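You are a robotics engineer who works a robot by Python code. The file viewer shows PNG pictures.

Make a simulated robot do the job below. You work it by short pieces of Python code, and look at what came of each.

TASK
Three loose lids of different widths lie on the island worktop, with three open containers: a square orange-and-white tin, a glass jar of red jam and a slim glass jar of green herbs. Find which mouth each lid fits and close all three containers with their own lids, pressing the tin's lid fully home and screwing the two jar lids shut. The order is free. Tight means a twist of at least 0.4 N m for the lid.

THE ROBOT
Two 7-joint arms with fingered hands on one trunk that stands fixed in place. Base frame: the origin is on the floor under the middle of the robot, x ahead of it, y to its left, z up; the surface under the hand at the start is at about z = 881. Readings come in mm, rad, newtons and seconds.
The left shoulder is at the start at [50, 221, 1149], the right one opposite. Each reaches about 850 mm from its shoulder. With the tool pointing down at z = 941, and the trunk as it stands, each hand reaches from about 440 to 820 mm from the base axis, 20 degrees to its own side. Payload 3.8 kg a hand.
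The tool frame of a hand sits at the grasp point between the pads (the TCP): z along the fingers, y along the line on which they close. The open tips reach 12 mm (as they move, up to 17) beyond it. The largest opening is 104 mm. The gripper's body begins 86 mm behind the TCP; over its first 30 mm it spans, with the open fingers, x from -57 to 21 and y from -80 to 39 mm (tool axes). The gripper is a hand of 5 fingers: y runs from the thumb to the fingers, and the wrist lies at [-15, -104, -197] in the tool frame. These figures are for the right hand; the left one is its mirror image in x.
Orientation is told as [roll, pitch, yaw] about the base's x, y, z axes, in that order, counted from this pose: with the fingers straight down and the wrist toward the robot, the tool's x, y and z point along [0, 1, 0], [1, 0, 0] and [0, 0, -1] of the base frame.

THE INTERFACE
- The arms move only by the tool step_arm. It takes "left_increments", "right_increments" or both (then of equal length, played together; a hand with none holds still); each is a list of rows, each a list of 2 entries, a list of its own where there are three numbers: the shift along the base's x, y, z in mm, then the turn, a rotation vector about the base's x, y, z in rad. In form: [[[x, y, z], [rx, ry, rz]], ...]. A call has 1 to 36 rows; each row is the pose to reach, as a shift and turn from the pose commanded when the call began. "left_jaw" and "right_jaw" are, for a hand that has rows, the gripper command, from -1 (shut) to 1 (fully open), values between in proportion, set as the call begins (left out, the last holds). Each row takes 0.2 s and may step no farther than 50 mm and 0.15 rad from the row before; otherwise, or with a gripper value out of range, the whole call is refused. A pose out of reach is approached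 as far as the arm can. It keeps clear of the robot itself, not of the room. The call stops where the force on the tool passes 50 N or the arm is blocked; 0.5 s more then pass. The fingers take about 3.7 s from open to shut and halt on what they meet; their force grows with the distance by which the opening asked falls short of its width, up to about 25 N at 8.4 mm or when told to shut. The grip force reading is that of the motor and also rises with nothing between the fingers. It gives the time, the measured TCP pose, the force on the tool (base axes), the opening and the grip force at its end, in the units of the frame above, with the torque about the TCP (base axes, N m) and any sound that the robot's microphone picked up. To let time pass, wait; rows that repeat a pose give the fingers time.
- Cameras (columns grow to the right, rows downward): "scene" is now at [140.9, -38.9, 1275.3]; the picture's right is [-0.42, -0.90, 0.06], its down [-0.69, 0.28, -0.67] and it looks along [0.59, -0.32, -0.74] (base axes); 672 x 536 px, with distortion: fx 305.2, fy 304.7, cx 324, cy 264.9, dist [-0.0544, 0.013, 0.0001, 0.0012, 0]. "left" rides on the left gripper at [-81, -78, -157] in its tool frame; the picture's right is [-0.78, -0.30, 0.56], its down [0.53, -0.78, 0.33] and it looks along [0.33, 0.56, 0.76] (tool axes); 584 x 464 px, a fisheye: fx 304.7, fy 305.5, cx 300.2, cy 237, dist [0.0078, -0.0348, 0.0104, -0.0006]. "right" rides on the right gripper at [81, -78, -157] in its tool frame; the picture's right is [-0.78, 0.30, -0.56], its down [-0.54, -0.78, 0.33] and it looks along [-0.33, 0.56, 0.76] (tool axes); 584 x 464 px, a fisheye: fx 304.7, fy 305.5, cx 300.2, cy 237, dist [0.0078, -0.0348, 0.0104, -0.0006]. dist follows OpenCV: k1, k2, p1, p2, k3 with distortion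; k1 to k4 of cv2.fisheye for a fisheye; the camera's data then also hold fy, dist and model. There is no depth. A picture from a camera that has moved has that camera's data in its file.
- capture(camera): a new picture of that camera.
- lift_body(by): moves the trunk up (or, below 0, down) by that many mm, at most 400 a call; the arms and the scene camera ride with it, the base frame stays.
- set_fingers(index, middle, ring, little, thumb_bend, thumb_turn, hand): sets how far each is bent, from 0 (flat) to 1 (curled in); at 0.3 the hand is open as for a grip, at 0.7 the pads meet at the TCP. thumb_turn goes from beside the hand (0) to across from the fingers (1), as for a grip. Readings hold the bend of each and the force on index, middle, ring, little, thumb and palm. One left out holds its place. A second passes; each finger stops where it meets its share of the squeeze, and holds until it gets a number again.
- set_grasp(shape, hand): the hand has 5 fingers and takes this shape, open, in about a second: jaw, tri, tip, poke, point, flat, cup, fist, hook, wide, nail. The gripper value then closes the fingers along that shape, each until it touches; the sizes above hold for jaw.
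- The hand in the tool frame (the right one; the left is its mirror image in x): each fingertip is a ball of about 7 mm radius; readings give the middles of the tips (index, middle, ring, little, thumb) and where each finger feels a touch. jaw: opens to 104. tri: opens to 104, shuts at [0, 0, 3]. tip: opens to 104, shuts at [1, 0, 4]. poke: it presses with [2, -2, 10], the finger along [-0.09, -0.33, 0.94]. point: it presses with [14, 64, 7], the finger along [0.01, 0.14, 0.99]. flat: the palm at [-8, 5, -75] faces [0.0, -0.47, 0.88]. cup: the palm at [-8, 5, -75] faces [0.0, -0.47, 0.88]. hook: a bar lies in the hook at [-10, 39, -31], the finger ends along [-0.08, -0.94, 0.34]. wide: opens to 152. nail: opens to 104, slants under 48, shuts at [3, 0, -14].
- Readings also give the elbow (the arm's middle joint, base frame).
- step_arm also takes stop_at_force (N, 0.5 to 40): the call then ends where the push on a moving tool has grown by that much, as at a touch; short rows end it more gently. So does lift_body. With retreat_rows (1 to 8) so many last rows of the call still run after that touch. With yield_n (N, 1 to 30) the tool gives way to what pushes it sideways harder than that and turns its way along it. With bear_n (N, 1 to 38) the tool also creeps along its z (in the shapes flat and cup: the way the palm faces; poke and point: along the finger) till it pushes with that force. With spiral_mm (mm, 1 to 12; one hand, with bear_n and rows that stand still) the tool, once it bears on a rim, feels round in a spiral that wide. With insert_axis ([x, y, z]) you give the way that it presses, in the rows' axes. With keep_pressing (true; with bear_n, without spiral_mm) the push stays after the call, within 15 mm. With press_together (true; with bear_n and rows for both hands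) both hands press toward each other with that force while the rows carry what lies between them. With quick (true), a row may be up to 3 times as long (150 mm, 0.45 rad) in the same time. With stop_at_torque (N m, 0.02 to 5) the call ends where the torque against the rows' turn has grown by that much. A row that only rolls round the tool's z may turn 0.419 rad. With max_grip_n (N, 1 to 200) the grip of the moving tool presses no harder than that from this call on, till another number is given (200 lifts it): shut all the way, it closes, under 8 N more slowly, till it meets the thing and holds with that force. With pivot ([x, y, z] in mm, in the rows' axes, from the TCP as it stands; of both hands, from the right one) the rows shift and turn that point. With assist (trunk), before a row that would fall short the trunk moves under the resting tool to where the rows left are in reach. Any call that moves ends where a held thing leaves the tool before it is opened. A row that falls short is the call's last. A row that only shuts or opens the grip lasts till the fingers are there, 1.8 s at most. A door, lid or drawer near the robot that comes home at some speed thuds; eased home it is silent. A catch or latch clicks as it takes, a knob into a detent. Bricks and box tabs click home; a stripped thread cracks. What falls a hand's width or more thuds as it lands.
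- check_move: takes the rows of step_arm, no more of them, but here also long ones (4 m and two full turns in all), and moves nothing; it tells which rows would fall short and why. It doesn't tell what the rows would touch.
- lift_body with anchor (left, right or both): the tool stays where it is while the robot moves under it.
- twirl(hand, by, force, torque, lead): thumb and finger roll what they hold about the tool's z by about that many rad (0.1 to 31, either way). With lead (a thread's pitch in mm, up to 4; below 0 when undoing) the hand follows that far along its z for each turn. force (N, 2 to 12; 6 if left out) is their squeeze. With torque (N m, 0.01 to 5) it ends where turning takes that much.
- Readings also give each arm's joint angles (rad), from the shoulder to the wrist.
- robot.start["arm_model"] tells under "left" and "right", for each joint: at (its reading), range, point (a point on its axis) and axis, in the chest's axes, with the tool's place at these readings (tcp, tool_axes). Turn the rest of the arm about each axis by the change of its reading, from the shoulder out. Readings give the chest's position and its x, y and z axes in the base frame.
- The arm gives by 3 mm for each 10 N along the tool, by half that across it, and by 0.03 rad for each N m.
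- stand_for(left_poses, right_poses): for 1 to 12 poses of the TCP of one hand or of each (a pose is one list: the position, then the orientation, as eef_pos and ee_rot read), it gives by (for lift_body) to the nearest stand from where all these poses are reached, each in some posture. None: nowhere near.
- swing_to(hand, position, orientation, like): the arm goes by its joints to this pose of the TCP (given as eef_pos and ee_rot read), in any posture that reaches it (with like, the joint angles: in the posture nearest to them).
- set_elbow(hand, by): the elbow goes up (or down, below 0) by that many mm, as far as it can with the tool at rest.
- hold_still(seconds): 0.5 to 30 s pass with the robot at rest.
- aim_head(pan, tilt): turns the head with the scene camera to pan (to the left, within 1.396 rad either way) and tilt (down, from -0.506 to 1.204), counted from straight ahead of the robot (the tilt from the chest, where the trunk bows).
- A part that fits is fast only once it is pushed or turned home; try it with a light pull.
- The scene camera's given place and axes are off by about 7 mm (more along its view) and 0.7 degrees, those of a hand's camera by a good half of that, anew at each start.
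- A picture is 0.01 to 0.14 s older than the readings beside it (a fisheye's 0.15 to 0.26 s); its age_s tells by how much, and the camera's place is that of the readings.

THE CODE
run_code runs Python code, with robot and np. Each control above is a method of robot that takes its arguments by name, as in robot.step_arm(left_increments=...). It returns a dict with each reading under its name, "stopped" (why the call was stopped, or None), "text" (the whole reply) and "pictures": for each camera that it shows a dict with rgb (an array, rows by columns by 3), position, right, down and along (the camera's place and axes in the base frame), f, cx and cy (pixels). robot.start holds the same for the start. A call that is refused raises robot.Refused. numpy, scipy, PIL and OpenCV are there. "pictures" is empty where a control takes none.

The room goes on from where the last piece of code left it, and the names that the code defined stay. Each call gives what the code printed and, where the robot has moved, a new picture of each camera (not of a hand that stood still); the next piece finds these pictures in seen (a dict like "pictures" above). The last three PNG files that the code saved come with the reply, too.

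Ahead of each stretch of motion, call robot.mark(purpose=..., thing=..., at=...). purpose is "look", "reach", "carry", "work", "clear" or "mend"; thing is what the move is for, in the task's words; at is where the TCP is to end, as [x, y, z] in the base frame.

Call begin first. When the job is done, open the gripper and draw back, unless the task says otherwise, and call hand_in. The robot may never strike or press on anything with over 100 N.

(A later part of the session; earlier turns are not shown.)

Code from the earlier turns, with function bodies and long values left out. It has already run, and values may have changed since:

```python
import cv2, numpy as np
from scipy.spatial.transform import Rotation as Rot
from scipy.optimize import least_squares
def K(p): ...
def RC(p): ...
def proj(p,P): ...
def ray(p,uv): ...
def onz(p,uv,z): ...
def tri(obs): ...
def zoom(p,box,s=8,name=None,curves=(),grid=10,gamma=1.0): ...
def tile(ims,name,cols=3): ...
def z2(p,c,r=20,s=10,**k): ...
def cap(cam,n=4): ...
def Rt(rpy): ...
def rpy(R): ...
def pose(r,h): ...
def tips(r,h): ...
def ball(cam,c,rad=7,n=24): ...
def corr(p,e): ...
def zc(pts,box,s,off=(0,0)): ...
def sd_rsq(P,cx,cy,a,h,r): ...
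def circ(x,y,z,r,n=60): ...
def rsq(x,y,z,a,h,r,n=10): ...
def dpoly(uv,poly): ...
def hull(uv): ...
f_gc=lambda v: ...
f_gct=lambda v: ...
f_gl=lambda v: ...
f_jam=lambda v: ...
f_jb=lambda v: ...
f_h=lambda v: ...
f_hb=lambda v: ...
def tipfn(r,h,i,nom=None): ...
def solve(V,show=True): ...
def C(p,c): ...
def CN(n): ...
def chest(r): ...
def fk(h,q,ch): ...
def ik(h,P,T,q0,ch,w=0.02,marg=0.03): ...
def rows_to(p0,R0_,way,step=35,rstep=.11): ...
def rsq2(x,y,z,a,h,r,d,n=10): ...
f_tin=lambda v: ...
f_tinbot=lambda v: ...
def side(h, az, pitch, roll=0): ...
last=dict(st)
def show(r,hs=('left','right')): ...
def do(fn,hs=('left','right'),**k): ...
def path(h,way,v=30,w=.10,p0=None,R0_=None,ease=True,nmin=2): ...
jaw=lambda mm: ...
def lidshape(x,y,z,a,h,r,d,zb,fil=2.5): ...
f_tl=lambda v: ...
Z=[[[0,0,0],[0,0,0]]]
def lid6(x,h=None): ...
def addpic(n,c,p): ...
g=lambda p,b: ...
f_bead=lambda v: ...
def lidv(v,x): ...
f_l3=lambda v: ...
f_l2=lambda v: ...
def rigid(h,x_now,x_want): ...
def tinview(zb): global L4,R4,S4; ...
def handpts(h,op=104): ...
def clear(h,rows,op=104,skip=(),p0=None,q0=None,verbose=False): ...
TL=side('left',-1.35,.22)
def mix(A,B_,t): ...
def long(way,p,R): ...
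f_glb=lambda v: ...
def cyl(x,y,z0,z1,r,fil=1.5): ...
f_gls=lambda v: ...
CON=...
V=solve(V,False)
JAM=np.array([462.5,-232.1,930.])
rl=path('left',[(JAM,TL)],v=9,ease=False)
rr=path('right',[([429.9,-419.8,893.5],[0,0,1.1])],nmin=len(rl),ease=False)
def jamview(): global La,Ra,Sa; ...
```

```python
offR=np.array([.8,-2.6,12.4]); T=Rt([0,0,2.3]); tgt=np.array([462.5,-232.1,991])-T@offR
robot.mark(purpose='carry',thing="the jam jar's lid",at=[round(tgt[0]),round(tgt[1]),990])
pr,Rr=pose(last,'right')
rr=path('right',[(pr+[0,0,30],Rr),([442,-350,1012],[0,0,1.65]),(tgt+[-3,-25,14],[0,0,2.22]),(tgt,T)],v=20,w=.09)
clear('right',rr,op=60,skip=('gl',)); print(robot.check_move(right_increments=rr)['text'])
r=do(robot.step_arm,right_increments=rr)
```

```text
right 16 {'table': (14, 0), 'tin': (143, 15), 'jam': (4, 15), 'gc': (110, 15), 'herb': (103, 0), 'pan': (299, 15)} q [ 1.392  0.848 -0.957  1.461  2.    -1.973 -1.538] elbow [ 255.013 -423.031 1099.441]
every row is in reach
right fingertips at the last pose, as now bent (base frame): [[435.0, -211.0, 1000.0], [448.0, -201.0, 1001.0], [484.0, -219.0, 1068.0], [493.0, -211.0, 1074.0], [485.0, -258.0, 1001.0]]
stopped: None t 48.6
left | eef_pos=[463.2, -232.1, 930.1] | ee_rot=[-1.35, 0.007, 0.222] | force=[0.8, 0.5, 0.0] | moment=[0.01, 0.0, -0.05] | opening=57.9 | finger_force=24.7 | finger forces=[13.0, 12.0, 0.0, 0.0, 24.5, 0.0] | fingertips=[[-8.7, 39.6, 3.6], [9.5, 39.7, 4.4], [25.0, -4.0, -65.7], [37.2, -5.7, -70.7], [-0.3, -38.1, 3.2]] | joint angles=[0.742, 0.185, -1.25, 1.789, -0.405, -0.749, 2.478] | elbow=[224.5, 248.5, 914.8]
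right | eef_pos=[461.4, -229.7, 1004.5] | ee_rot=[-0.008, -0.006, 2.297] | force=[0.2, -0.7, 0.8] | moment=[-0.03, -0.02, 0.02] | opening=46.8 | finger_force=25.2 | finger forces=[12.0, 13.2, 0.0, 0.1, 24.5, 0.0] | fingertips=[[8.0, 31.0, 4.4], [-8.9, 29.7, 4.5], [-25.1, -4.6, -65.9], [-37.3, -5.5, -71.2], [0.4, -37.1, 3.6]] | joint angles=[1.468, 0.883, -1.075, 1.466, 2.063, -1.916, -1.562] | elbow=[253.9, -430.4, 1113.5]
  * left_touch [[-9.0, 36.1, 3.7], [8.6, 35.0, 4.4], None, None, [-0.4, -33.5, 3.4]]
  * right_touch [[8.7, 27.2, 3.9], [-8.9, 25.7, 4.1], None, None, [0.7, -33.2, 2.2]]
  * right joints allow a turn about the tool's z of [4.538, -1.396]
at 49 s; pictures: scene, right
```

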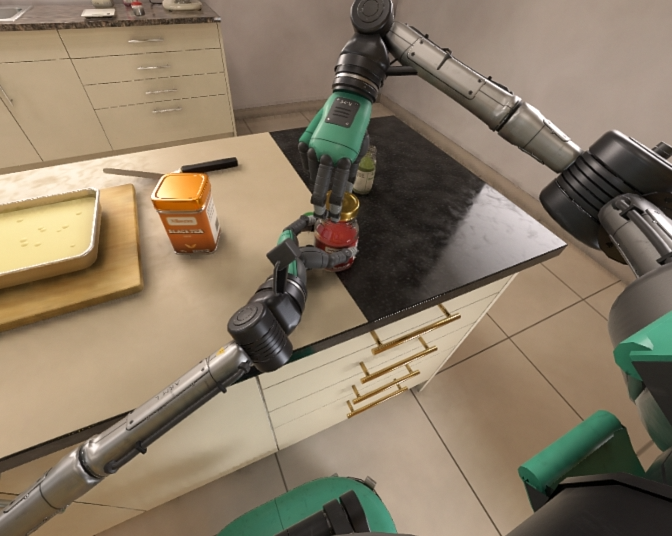

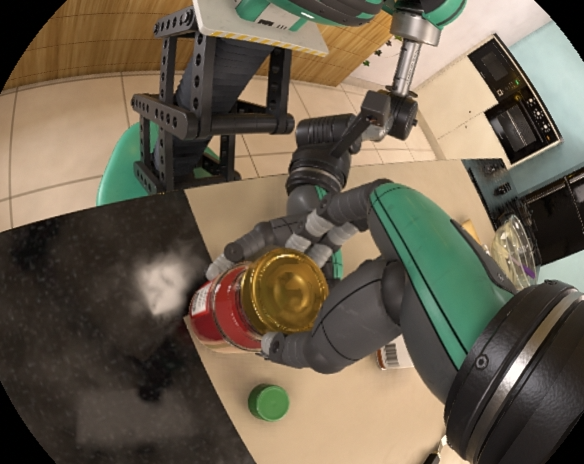

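```python
La=cap('left');Ra=cap('right');Sa=cap('scene',6)
p,R=pose(last,'right'); c=p+R@offR
cv=[f_jam(V),circ(*c,30.2),circ(c[0],c[1],c[2]+13.2,30),f_jb(V)]
tile([zoom(C(La,'left'),(295,175,445,325),6,curves=cv,grid=0),zoom(C(Sa,'scene'),(300,170,380,250),11,curves=cv,grid=0),zoom(C(Ra,'right'),(195,225,345,375),6,curves=cv,grid=0)],'a.png',2)
```

```text
at 49 s; pictures: a.png
```

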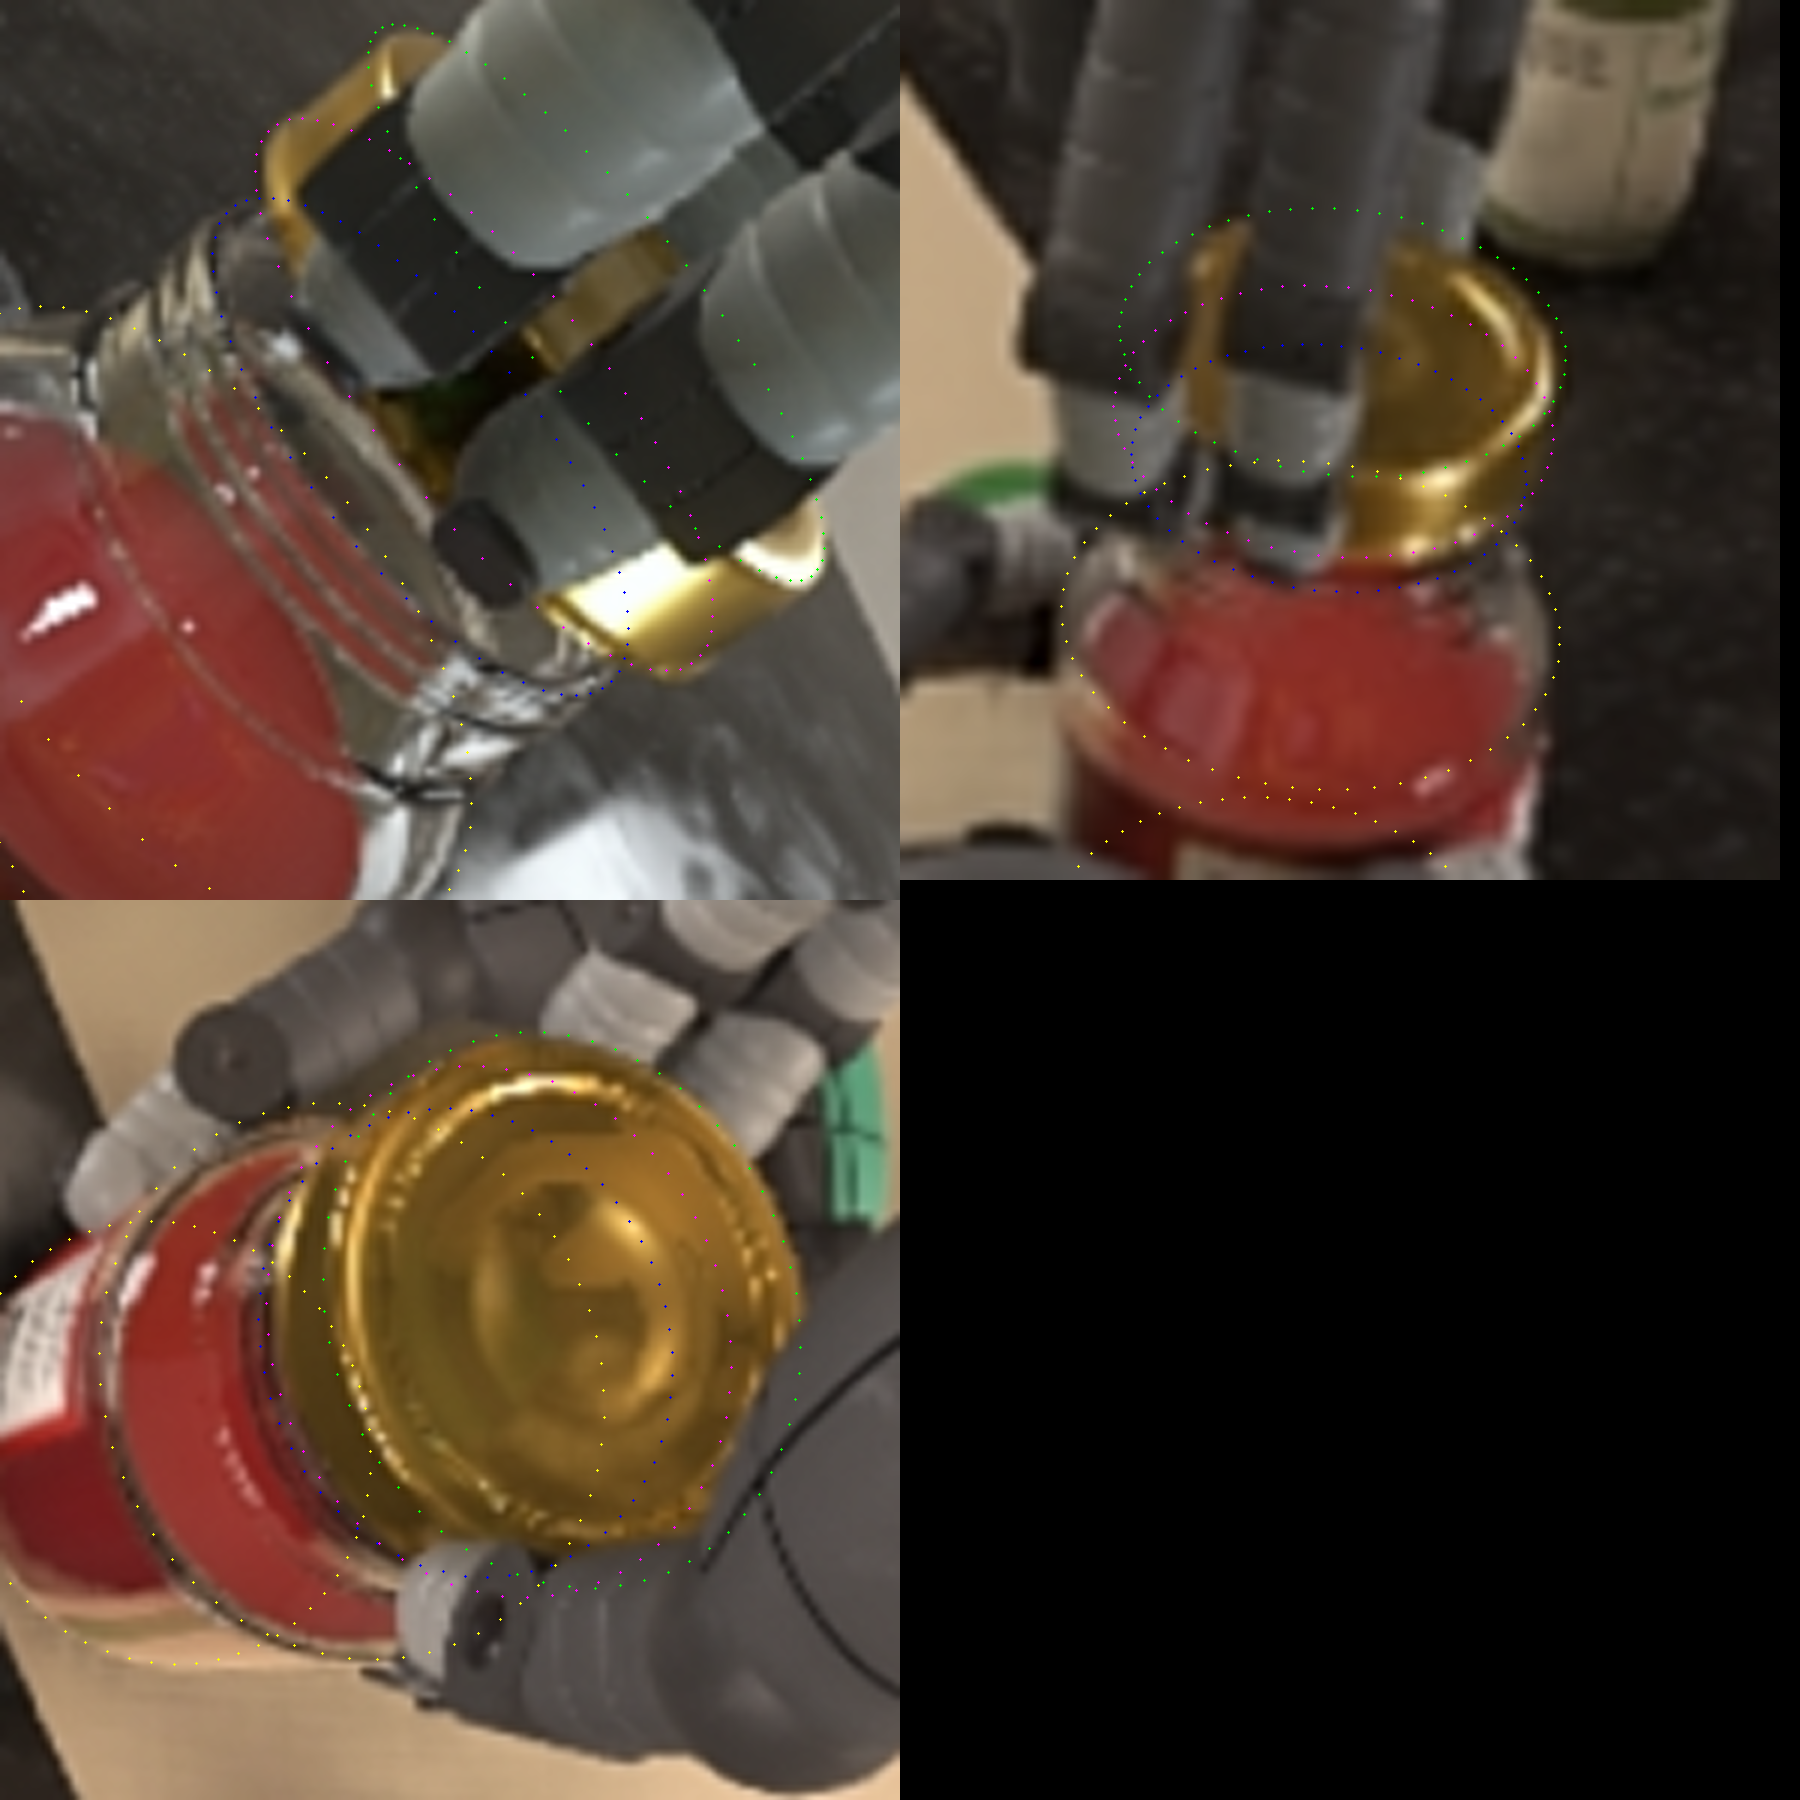

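```python
def lid5(x,r,h,fil=1.5): return cyl(0,0,0,h,r,fil)@Rot.from_rotvec([x[3],x[4],0]).as_matrix().T+x[:3]
def lfit(cams,par,obs,pri,sig=(.6,.003)):
    par=dict(par)
    for n in cams: par['d'+n]=np.zeros(6)
    ks=list(par); ix=np.cumsum([0]+[len(par[k]) for k in ks]); un=lambda x:{k:x[ix[i]:ix[i+1]] for i,k in enumerate(ks)}
    def res(x,parts=False):
        v=un(x); Cc={n:corr(p,v['d'+n]) for n,p in cams.items()}
        o=[dpoly(uv,hull(proj(Cc[a],f(v))))/s for a,f,uv,s in obs]+[np.atleast_1d(f(v)) for f in pri]+[v['d'+n]/np.repeat(sig,3) for n in cams]
        return o if parts else np.concatenate(o)
    s=least_squares(res,np.concatenate([np.array(par[k],float) for k in ks]),loss='soft_l1',f_scale=1.5,x_scale='jac')
    v=un(s.x); sd=un(np.sqrt(np.diag(np.linalg.pinv(s.jac.T@s.jac,rcond=1e-14))))
    for k in ks: print(k,v[k],'+-',sd[k])
    print([round(float(np.sqrt((r**2).mean())),1) for r in res(s.x,True)]); return v
fl=lambda v: lid5(v['lid'],*v['dim'])
fj=lambda v: circ(*v['jar'])
fjb=lambda v: np.r_[circ(v['jar'][0],v['jar'][1],885,36.2),circ(v['jar'][0],v['jar'][1],951,36.2)]
obs=[('L',fl,zc([(265,175),(268,145),(290,118),(335,80),(385,43),(415,36),(440,41),(548,612),(600,652),(660,680),(700,670),(760,625),(815,582),(826,550),(818,510),(385,425),(425,485),(288,255)],(295,175),6),.6),
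('S',fl,zc([(1225,225),(1410,228),(1490,258),(1545,315),(1560,380),(1548,460),(1510,525),(1440,562),(1360,568)],(300,170),11,(900,0)),.6),
('R',fl,zc([(420,1075),(480,1045),(540,1038),(640,1062),(720,1120),(780,1210),(804,1300),(330,1150),(285,1220),(275,1310),(300,1420),(370,1525)],(195,225),6,(0,900)),.6),
('L',fj,zc([(338,95),(360,76),(400,80),(450,110),(520,180),(575,255),(608,320),(614,370),(590,405)],(245,190),4),.9),
('R',fjb,zc([(300,1118),(200,1160),(125,1240),(88,1350),(105,1490),(180,1600),(300,1660),(200,1660),(100,1648),(20,1600)],(195,225),6,(0,900)),1.),
('S',fjb,zc([(1058,640),(1060,740),(1552,640),(1545,760)],(300,170),11,(900,0)),.7)]
v=lfit({'L':C(La,'left'),'S':C(Sa,'scene'),'R':C(Ra,'right')},{'lid':np.r_[c,0,0],'dim':[30.2,13.6],'jar':V['jam']},obs,[lambda v:(v['dim']-[30.2,13.6])/[.3,.7],lambda v:(v['jar']-V['jam'])/[1,1,.8,.3]])
print(c)
```

```text
lid [ 462.147 -231.983  991.886    0.022    0.004] +- [0.591 0.641 0.625 0.01  0.01 ]
dim [30.143 13.748] +- [0.16  0.402]
jar [ 462.518 -231.115  983.093   27.498] +- [0.618 0.677 0.639 0.218]
dL [-0.266 -0.154  0.209  0.002 -0.     0.   ] +- [0.54  0.504 0.546 0.003 0.003 0.003]
dS [-0.01  -0.165 -0.013  0.001 -0.001  0.001] +- [0.565 0.578 0.596 0.002 0.002 0.003]
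dR [-0.291 -0.391 -0.499  0.001 -0.005  0.001] +- [0.576 0.569 0.673 0.003 0.003 0.003]
[0.6, 0.9, 0.5, 0.5, 8.6, 0.8, 0.2, 0.7, 0.3, 0.3, 0.8]
[ 462.553 -232.054  992.079]
at 49 s; pictures: none, as the robot has not moved
```

```python
obs[4]=('R',fjb,zc([(300,1118),(200,1160),(300,1660),(200,1660),(100,1648),(20,1600)],(195,225),6,(0,900)),1.)
v=lfit({'L':C(La,'left'),'S':C(Sa,'scene'),'R':C(Ra,'right')},{'lid':np.r_[c,0,0],'dim':[30.2,13.6],'jar':V['jam']},obs,[lambda v:(v['dim']-[30.2,13.6])/[.3,.7],lambda v:(v['jar']-V['jam'])/[1,1,.8,.3]])
vj=v
P,T=rigid('right',np.r_[v['lid'],0],np.r_[v['jar'][:2],986,v['lid'][3]*.25,v['lid'][4]*.25,0]); print(P,rpy(T))
rows=path('right',[(P,T)],v=3,ease=False); e=rows[-1]
rows+=[[[e[0][0],e[0][1],e[0][2]-z],e[1]] for z in np.arange(2,21,2)]
r=do(robot.step_arm,right_increments=rows,stop_at_force=4)
def lidview():
    global La,Ra,Sa
    La=cap('left');Ra=cap('right');Sa=cap('scene',6)
    p,R=pose(last,'right'); c=p+R@offR; print('lid bottom',c)
    cv=[circ(*vj['jar']),circ(*vj['jar'][:2],c[2],30.2),circ(*vj['jar'][:2],c[2]+13.2,30)]
    tile([zoom(corr(C(La,'left'),vj['dL']),(285,185,435,335),6,curves=cv,grid=0),zoom(C(Sa,'scene'),(300,180,380,260),11,curves=cv,grid=0)],'a.png',2)
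lidview()
```

```text
lid [ 462.033 -231.677  992.351    0.024    0.005] +- [0.608 0.61  0.596 0.01  0.01 ]
dim [30.026 13.851] +- [0.161 0.399]
jar [ 462.546 -231.338  983.426   27.519] +- [0.627 0.639 0.593 0.224]
dL [-0.102 -0.348  0.202  0.002  0.    -0.   ] +- [0.512 0.527 0.546 0.003 0.003 0.003]
dS [-0.027 -0.208  0.001  0.002 -0.001  0.   ] +- [0.564 0.588 0.596 0.002 0.002 0.003]
dR [-0.423 -0.521 -0.198  0.002 -0.001 -0.   ] +- [0.568 0.605 0.582 0.003 0.003 0.003]
[0.6, 0.9, 0.6, 0.5, 0.9, 0.6, 0.5, 0.5, 0.4, 0.3, 0.6]
[ 461.872 -229.145  998.11 ] [0.001 0.01  2.297]
stopped: stopped in row 7 (right hand): the force on the tool changed by as much as was asked; the commanded pose now lies on the row's line, as far along as the tool got t 50.4
left | eef_pos=[463.2, -232.1, 930.1] | ee_rot=[-1.35, 0.007, 0.222] | force=[1.0, -0.3, -0.6] | moment=[-0.03, -0.05, 0.01] | opening=57.9 | finger_force=25.3 | finger forces=[12.9, 11.9, 0.0, 0.0, 24.7, 0.0] | fingertips=[[-8.7, 39.6, 3.6], [9.5, 39.7, 4.4], [25.0, -4.0, -65.7], [37.2, -5.7, -70.7], [-0.3, -38.1, 3.2]] | joint angles=[0.742, 0.185, -1.25, 1.789, -0.405, -0.749, 2.478] | elbow=[224.5, 248.5, 914.8]
right | eef_pos=[462.7, -229.0, 996.4] | ee_rot=[0.002, 0.009, 2.298] | force=[1.8, -0.9, 1.5] | moment=[-0.01, -0.02, -0.02] | opening=46.8 | finger_force=24.9 | finger forces=[12.8, 13.4, 0.0, 0.1, 25.3, 0.0] | fingertips=[[8.4, 30.8, 4.0], [-7.8, 30.5, 3.1], [-25.1, -4.6, -65.9], [-37.3, -5.5, -71.2], [0.4, -37.1, 3.6]] | joint angles=[1.456, 0.881, -1.079, 1.475, 2.04, -1.908, -1.56] | elbow=[253.4, -429.6, 1112.2]
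  * left_touch [[-9.1, 35.9, 3.2], [9.3, 35.8, 4.4], None, None, [-0.6, -33.8, 3.4]]
  * right_touch [[7.5, 27.5, 4.3], [-6.6, 25.8, 2.3], None, None, [1.0, -32.8, 2.9]]
  * right joints allow a turn about the tool's z of [4.363, -1.396]
  * stopped in row 7 (right hand) the force on the tool changed by as much as was asked; the commanded pose now lies on the row's line, as far along as the tool got
lid bottom [ 463.886 -231.574  984.026]
at 50 s; pictures: scene, right, a.png
```

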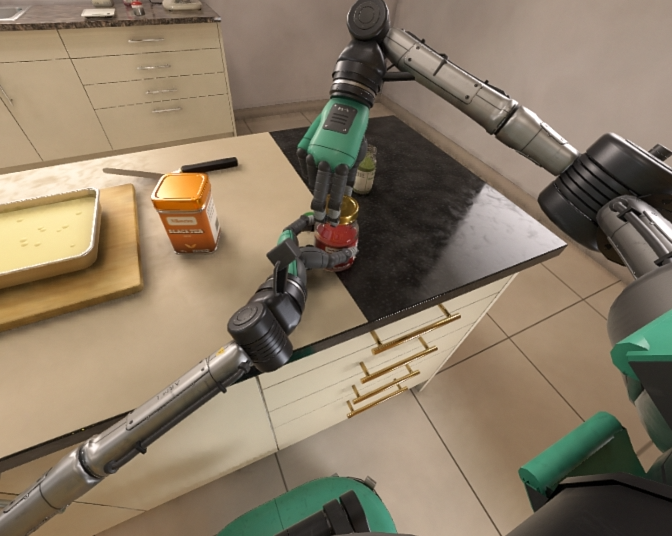

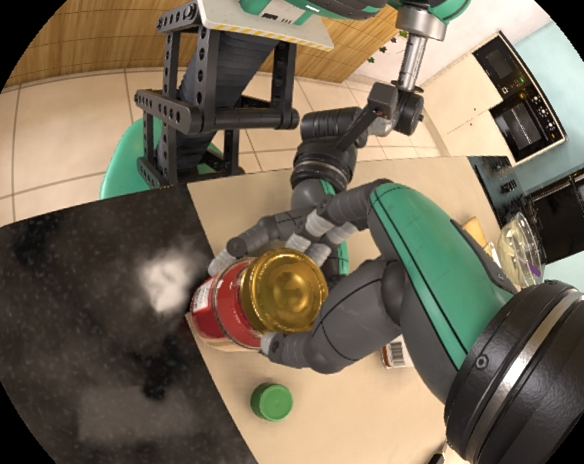

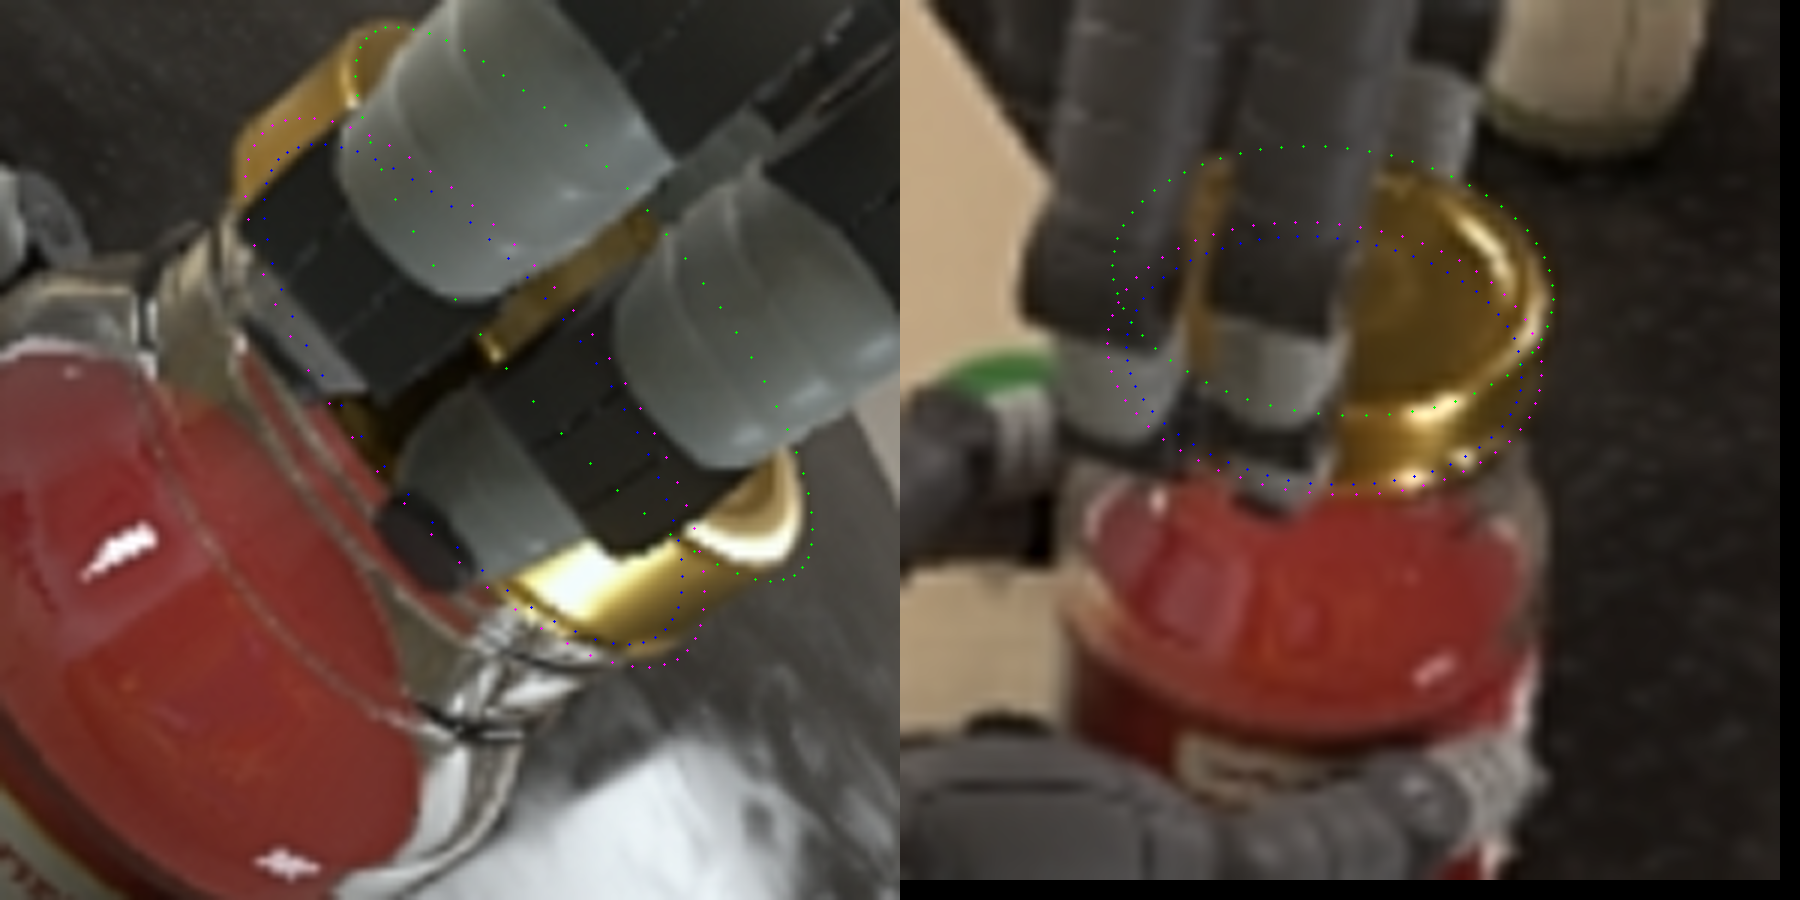

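```python
rows=[[[-.5,0,1],[0,0,0]],[[-1.1,0,1],[0,0,0]],[[-1.1,0,0],[0,0,0]]]+[[[-1.1,0,-z],[0,0,0]] for z in np.arange(1.5,16,1.5)]
r=do(robot.step_arm,right_increments=rows,stop_at_force=3)
lidview()
```

```text
stopped: stopped in row 6 (right hand): the force on the tool changed by as much as was asked; the commanded pose now lies on the row's line, as far along as the tool got t 52.1
left | eef_pos=[463.1, -232.1, 930.1] | ee_rot=[-1.35, 0.007, 0.222] | force=[0.4, 0.0, 0.1] | moment=[0.0, 0.01, -0.02] | opening=57.9 | finger_force=25.1 | finger forces=[13.1, 12.1, 0.0, 0.0, 24.6, 0.0] | fingertips=[[-8.7, 39.6, 3.6], [9.5, 39.7, 4.4], [25.0, -4.0, -65.7], [37.2, -5.7, -70.7], [-0.3, -38.1, 3.2]] | joint angles=[0.742, 0.185, -1.25, 1.789, -0.405, -0.749, 2.478] | elbow=[224.5, 248.5, 914.8]
right | eef_pos=[460.9, -229.4, 996.9] | ee_rot=[0.002, 0.009, 2.298] | force=[-0.3, 0.2, 1.3] | moment=[-0.04, -0.01, 0.02] | opening=46.8 | finger_force=24.7 | finger forces=[13.5, 13.8, 0.0, 0.0, 25.0, 0.0] | fingertips=[[8.4, 30.8, 4.0], [-7.8, 30.5, 3.1], [-25.1, -4.6, -65.9], [-37.3, -5.5, -71.2], [0.4, -37.1, 3.6]] | joint angles=[1.454, 0.883, -1.075, 1.48, 2.04, -1.908, -1.559] | elbow=[255.6, -431.0, 1109.9]
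  * left_touch [[-9.0, 35.3, 4.4], [8.6, 36.5, 4.3], None, None, [0.6, -34.7, 2.5]]
  * right_touch [[8.3, 27.5, 3.8], [-6.6, 26.4, 3.0], None, None, [1.1, -32.6, 3.1]]
  * right joints allow a turn about the tool's z of [4.363, -1.396]
  * stopped in row 6 (right hand) the force on the tool changed by as much as was asked; the commanded pose now lies on the row's line, as far along as the tool got
lid bottom [ 462.086 -231.974  984.526]
at 52 s; pictures: scene, a.png
```

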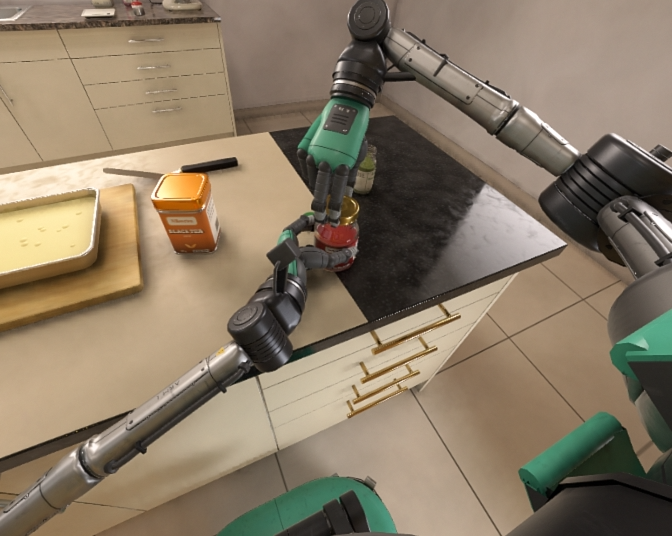

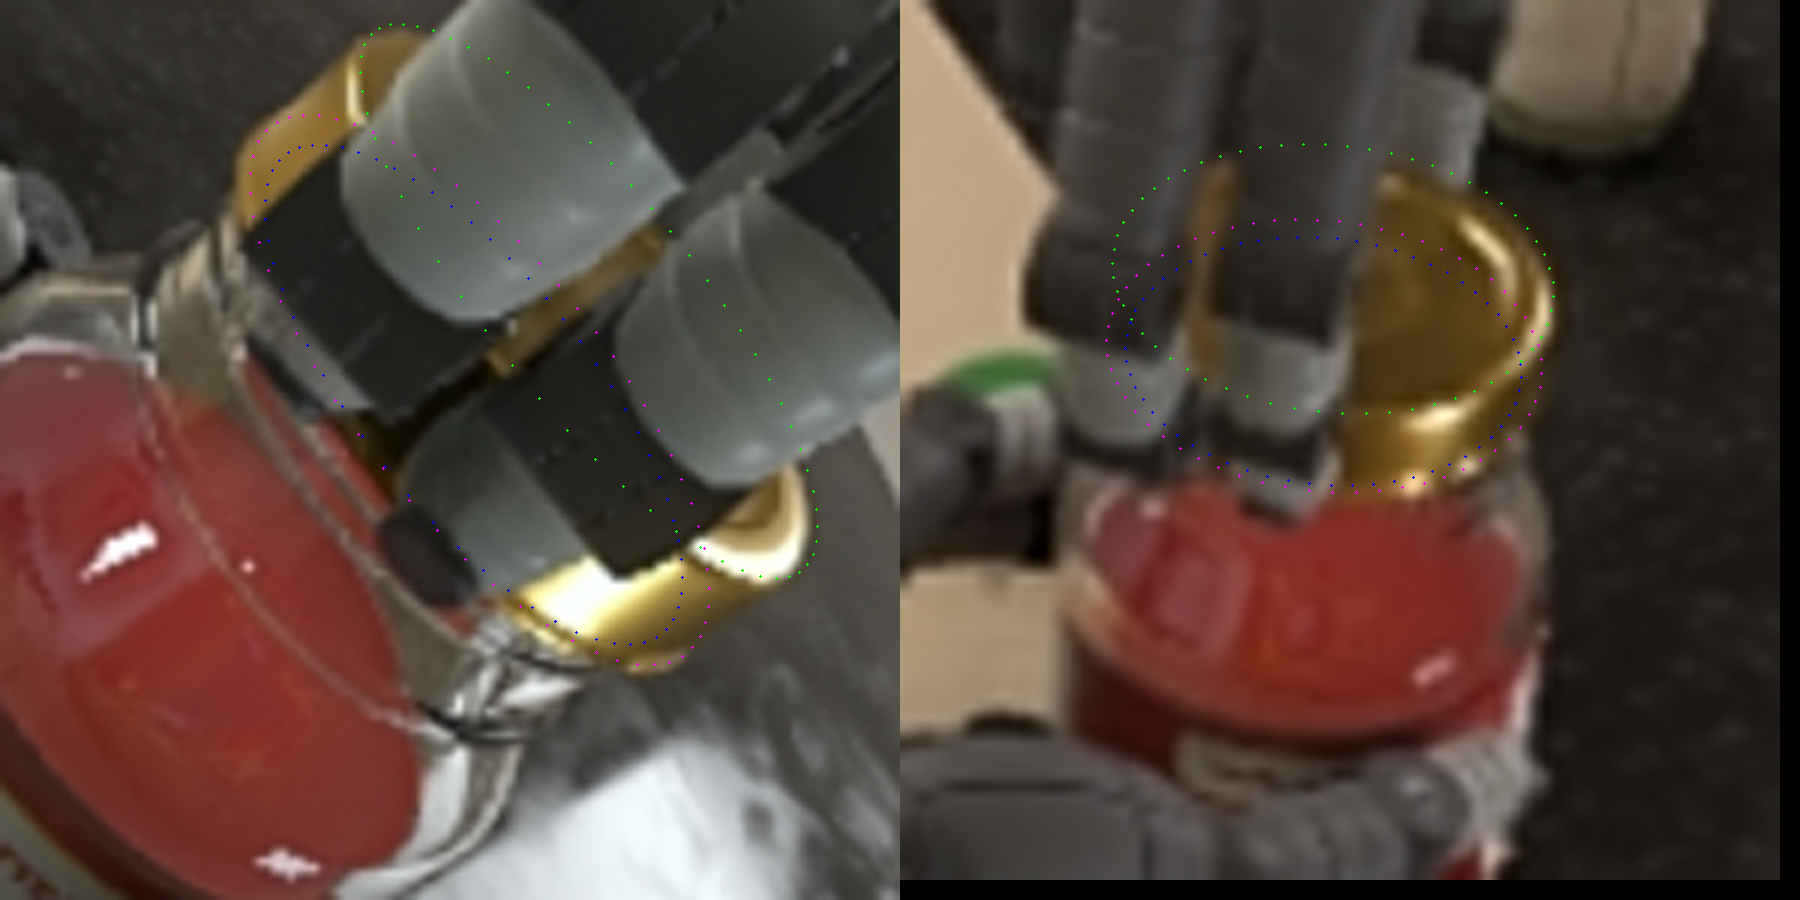

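```python
robot.mark(purpose='work',thing="the jam jar's lid",at=[461,-229,986])
r=do(robot.step_arm,right_increments=Z*6,bear_n=5)
lidview()
```

```text
stopped: None t 53.5
left | eef_pos=[462.9, -232.0, 930.3] | ee_rot=[-1.35, 0.007, 0.224] | force=[0.6, -0.4, 0.0] | moment=[-0.01, 0.02, 0.06] | opening=58.8 | finger_force=25.3 | finger forces=[12.3, 12.0, 0.0, 0.0, 23.9, 0.0] | fingertips=[[-7.7, 40.5, 4.0], [9.5, 39.7, 4.4], [25.0, -4.0, -65.7], [37.2, -5.7, -70.7], [-0.3, -38.1, 3.2]] | joint angles=[0.74, 0.183, -1.25, 1.789, -0.407, -0.75, 2.478] | elbow=[224.5, 248.5, 914.8]
right | eef_pos=[461.0, -229.3, 996.5] | ee_rot=[0.0, 0.011, 2.298] | force=[0.4, 1.1, 5.0] | moment=[-0.07, -0.06, 0.02] | opening=46.8 | finger_force=24.6 | finger forces=[13.6, 13.6, 0.0, 0.0, 25.1, 0.1] | fingertips=[[8.4, 30.8, 4.0], [-7.8, 30.5, 3.1], [-25.1, -4.6, -65.9], [-37.3, -5.5, -71.2], [0.7, -37.4, 2.7]] | joint angles=[1.452, 0.883, -1.075, 1.482, 2.039, -1.906, -1.56] | elbow=[255.6, -431.0, 1109.9]
  * left_mean force [1.0, -0.86, 0.0]
  * left_touch [[-8.1, 35.8, 3.5], [9.3, 36.2, 4.8], None, None, [-0.5, -33.8, 4.1]]
  * right_mean force [-0.66, 0.02, 4.02]
  * right_touch [[7.8, 27.8, 3.9], [-7.4, 25.7, 3.2], None, None, [1.9, -32.9, 2.4]]
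  * right joints allow a turn about the tool's z of [4.363, -1.396]
lid bottom [ 462.221 -231.876  984.129]
at 54 s; pictures: scene, a.png
```

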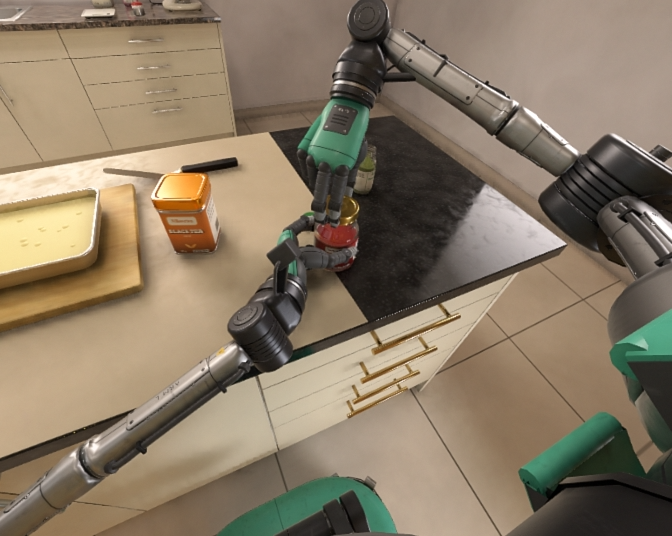

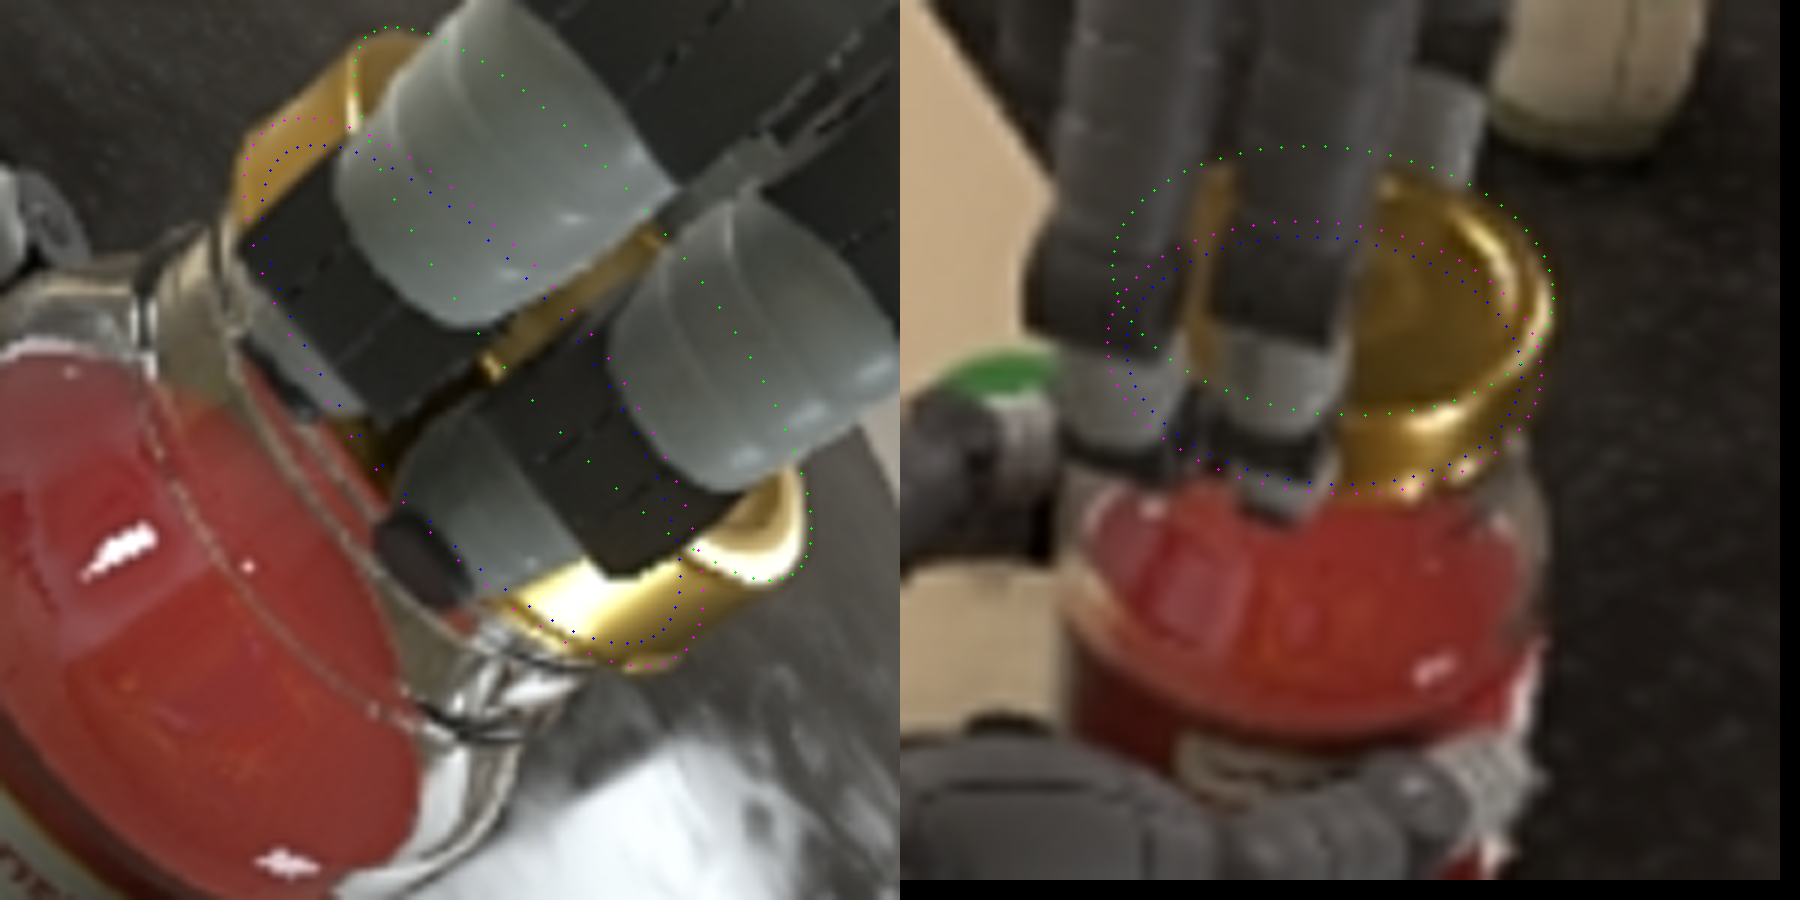

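```python
rows=[[[1.3*t,-1.8*t,0],[0,0,0]] for t in(0,.2,.4,.6,.8,1,1,1,1,1)]
r=do(robot.step_arm,right_increments=rows,bear_n=3)
lidview()
```

```text
stopped: None t 55.9
left | eef_pos=[463.1, -232.0, 930.2] | ee_rot=[-1.352, 0.007, 0.226] | force=[-0.2, 0.2, 0.8] | moment=[-0.04, -0.01, -0.01] | opening=58.7 | finger_force=24.8 | finger forces=[12.1, 11.9, 0.0, 0.1, 24.6, 0.1] | fingertips=[[-7.7, 40.5, 4.0], [9.5, 39.7, 4.4], [25.0, -4.0, -65.7], [37.2, -5.7, -70.7], [-0.3, -38.1, 3.2]] | joint angles=[0.74, 0.183, -1.248, 1.789, -0.407, -0.75, 2.478] | elbow=[224.5, 248.5, 914.8]
right | eef_pos=[463.2, -229.9, 992.3] | ee_rot=[0.002, 0.007, 2.298] | force=[0.0, -0.2, 0.6] | moment=[0.01, 0.04, 0.0] | opening=47.0 | finger_force=24.7 | finger forces=[13.4, 13.5, 0.0, 0.0, 25.0, 0.1] | fingertips=[[8.2, 31.2, 3.9], [-9.2, 30.1, 3.9], [-25.1, -4.6, -65.9], [-37.3, -5.5, -71.2], [0.7, -37.4, 2.7]] | joint angles=[1.443, 0.885, -1.077, 1.473, 2.033, -1.904, -1.573] | elbow=[252.1, -429.0, 1109.4]
  * left_mean force [-0.38, -0.45, 0.75]
  * left_touch [[-9.4, 35.8, 4.1], [9.3, 36.0, 4.1], None, None, [-0.8, -34.1, 3.4]]
  * right_mean force [0.32, -0.07, 0.2]
  * right_touch [[7.0, 26.7, 3.6], [-7.8, 26.8, 2.4], None, None, [2.2, -33.0, 3.0]]
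  * right joints allow a turn about the tool's z of [4.363, -1.396]
lid bottom [ 464.37  -232.455  979.92 ]
at 56 s; pictures: scene, right, a.png
```

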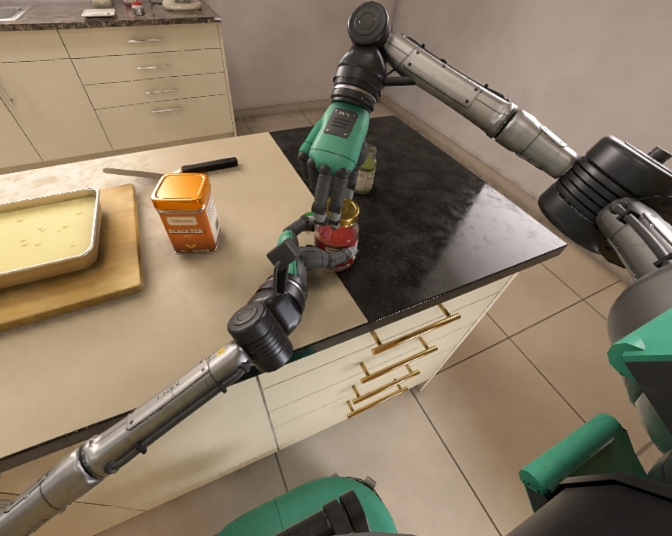

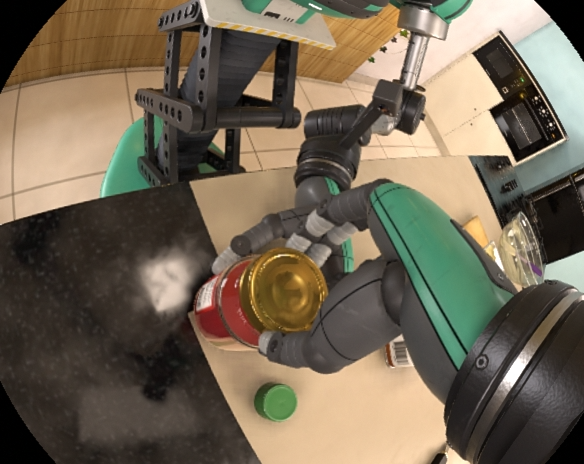

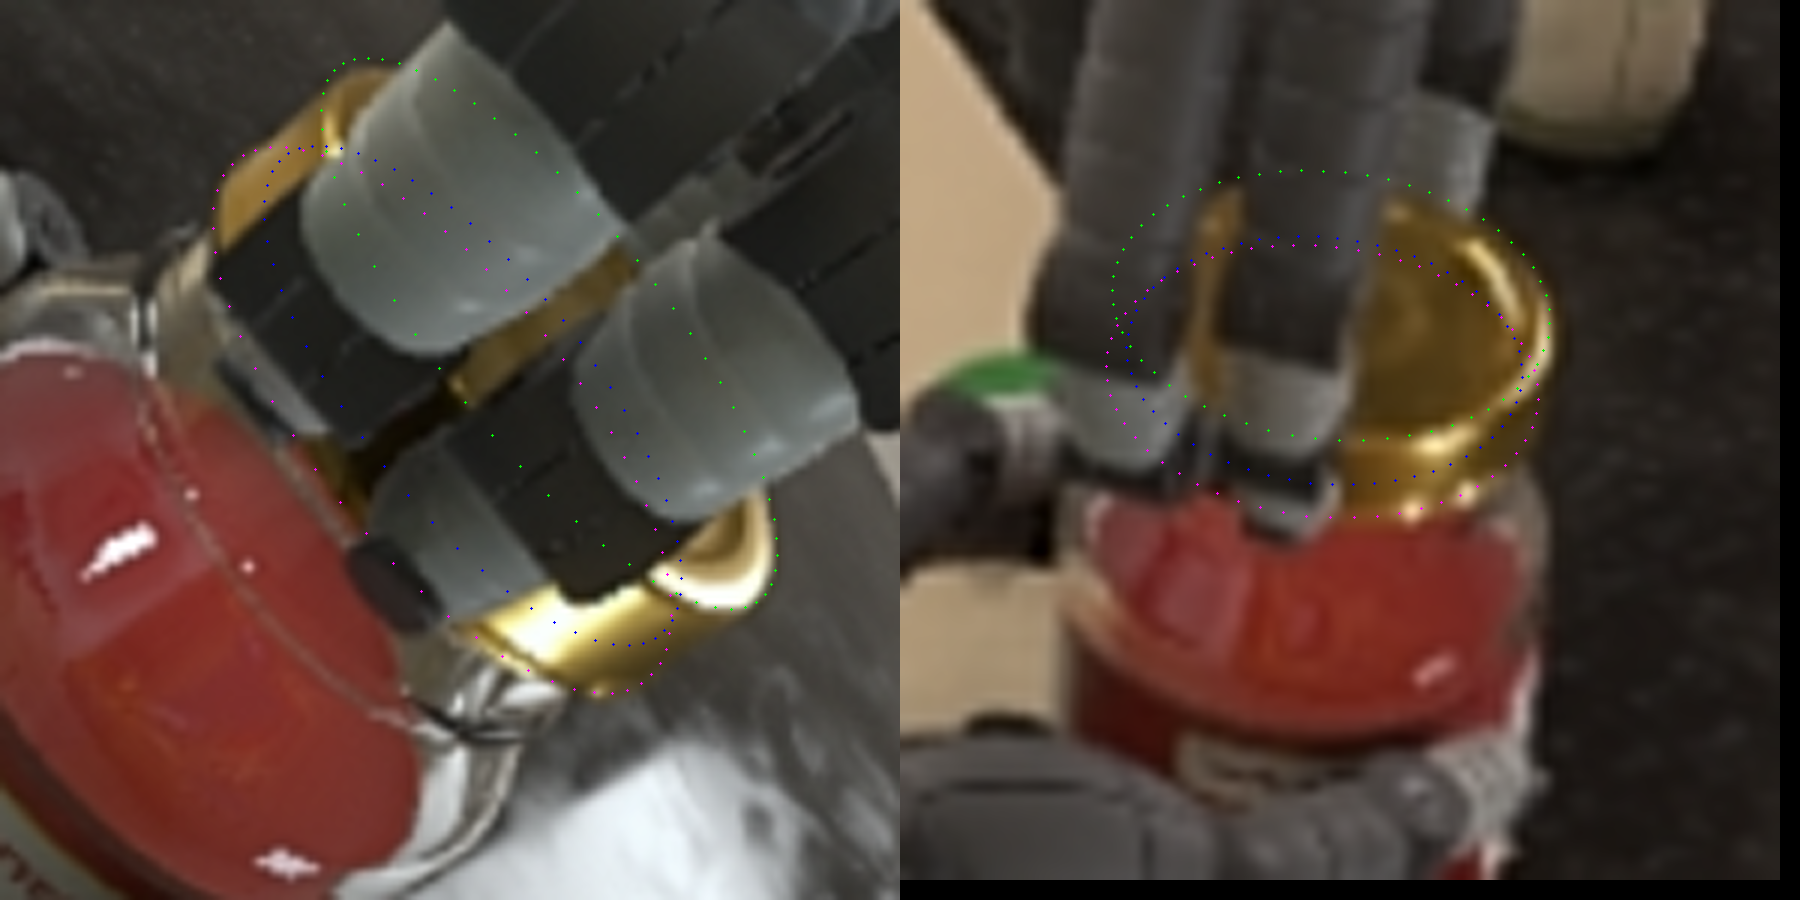

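```python
r=do(robot.step_arm,right_increments=Z*7,bear_n=5)
lidview()
```

```text
stopped: None t 57.5
left | eef_pos=[463.0, -231.9, 930.2] | ee_rot=[-1.349, 0.006, 0.225] | force=[1.1, -0.4, 1.0] | moment=[0.0, 0.0, 0.02] | opening=58.9 | finger_force=25.4 | finger forces=[12.3, 12.0, 0.0, 0.0, 24.2, 0.0] | fingertips=[[-9.2, 39.7, 4.5], [9.5, 39.7, 4.4], [25.0, -4.0, -65.7], [37.2, -5.7, -70.7], [-0.3, -38.1, 3.2]] | joint angles=[0.74, 0.183, -1.248, 1.787, -0.407, -0.749, 2.478] | elbow=[224.5, 248.5, 914.8]
right | eef_pos=[463.6, -230.5, 988.0] | ee_rot=[0.0, 0.009, 2.296] | force=[0.1, 0.2, 4.1] | moment=[0.02, 0.0, -0.04] | opening=47.0 | finger_force=25.2 | finger forces=[13.2, 13.6, 0.1, 0.1, 25.2, 0.0] | fingertips=[[8.2, 31.2, 3.9], [-9.2, 30.1, 3.9], [-25.1, -4.6, -65.9], [-37.3, -5.5, -71.2], [0.7, -37.4, 2.7]] | joint angles=[1.438, 0.883, -1.077, 1.473, 2.03, -1.901, -1.574] | elbow=[250.2, -433.3, 1107.1]
  * left_mean force [0.13, -0.28, 0.63]
  * left_touch [[-8.8, 35.5, 3.7], [9.2, 35.7, 3.9], None, None, [-0.8, -33.5, 3.2]]
  * right_mean force [0.01, 0.15, 3.77]
  * right_touch [[7.3, 27.1, 3.9], [-8.8, 25.7, 2.6], None, None, [1.5, -32.5, 3.2]]
  * right joints allow a turn about the tool's z of [4.363, -1.396]
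lid bottom [ 464.8   -233.06   975.624]
at 58 s; pictures: scene, a.png
```

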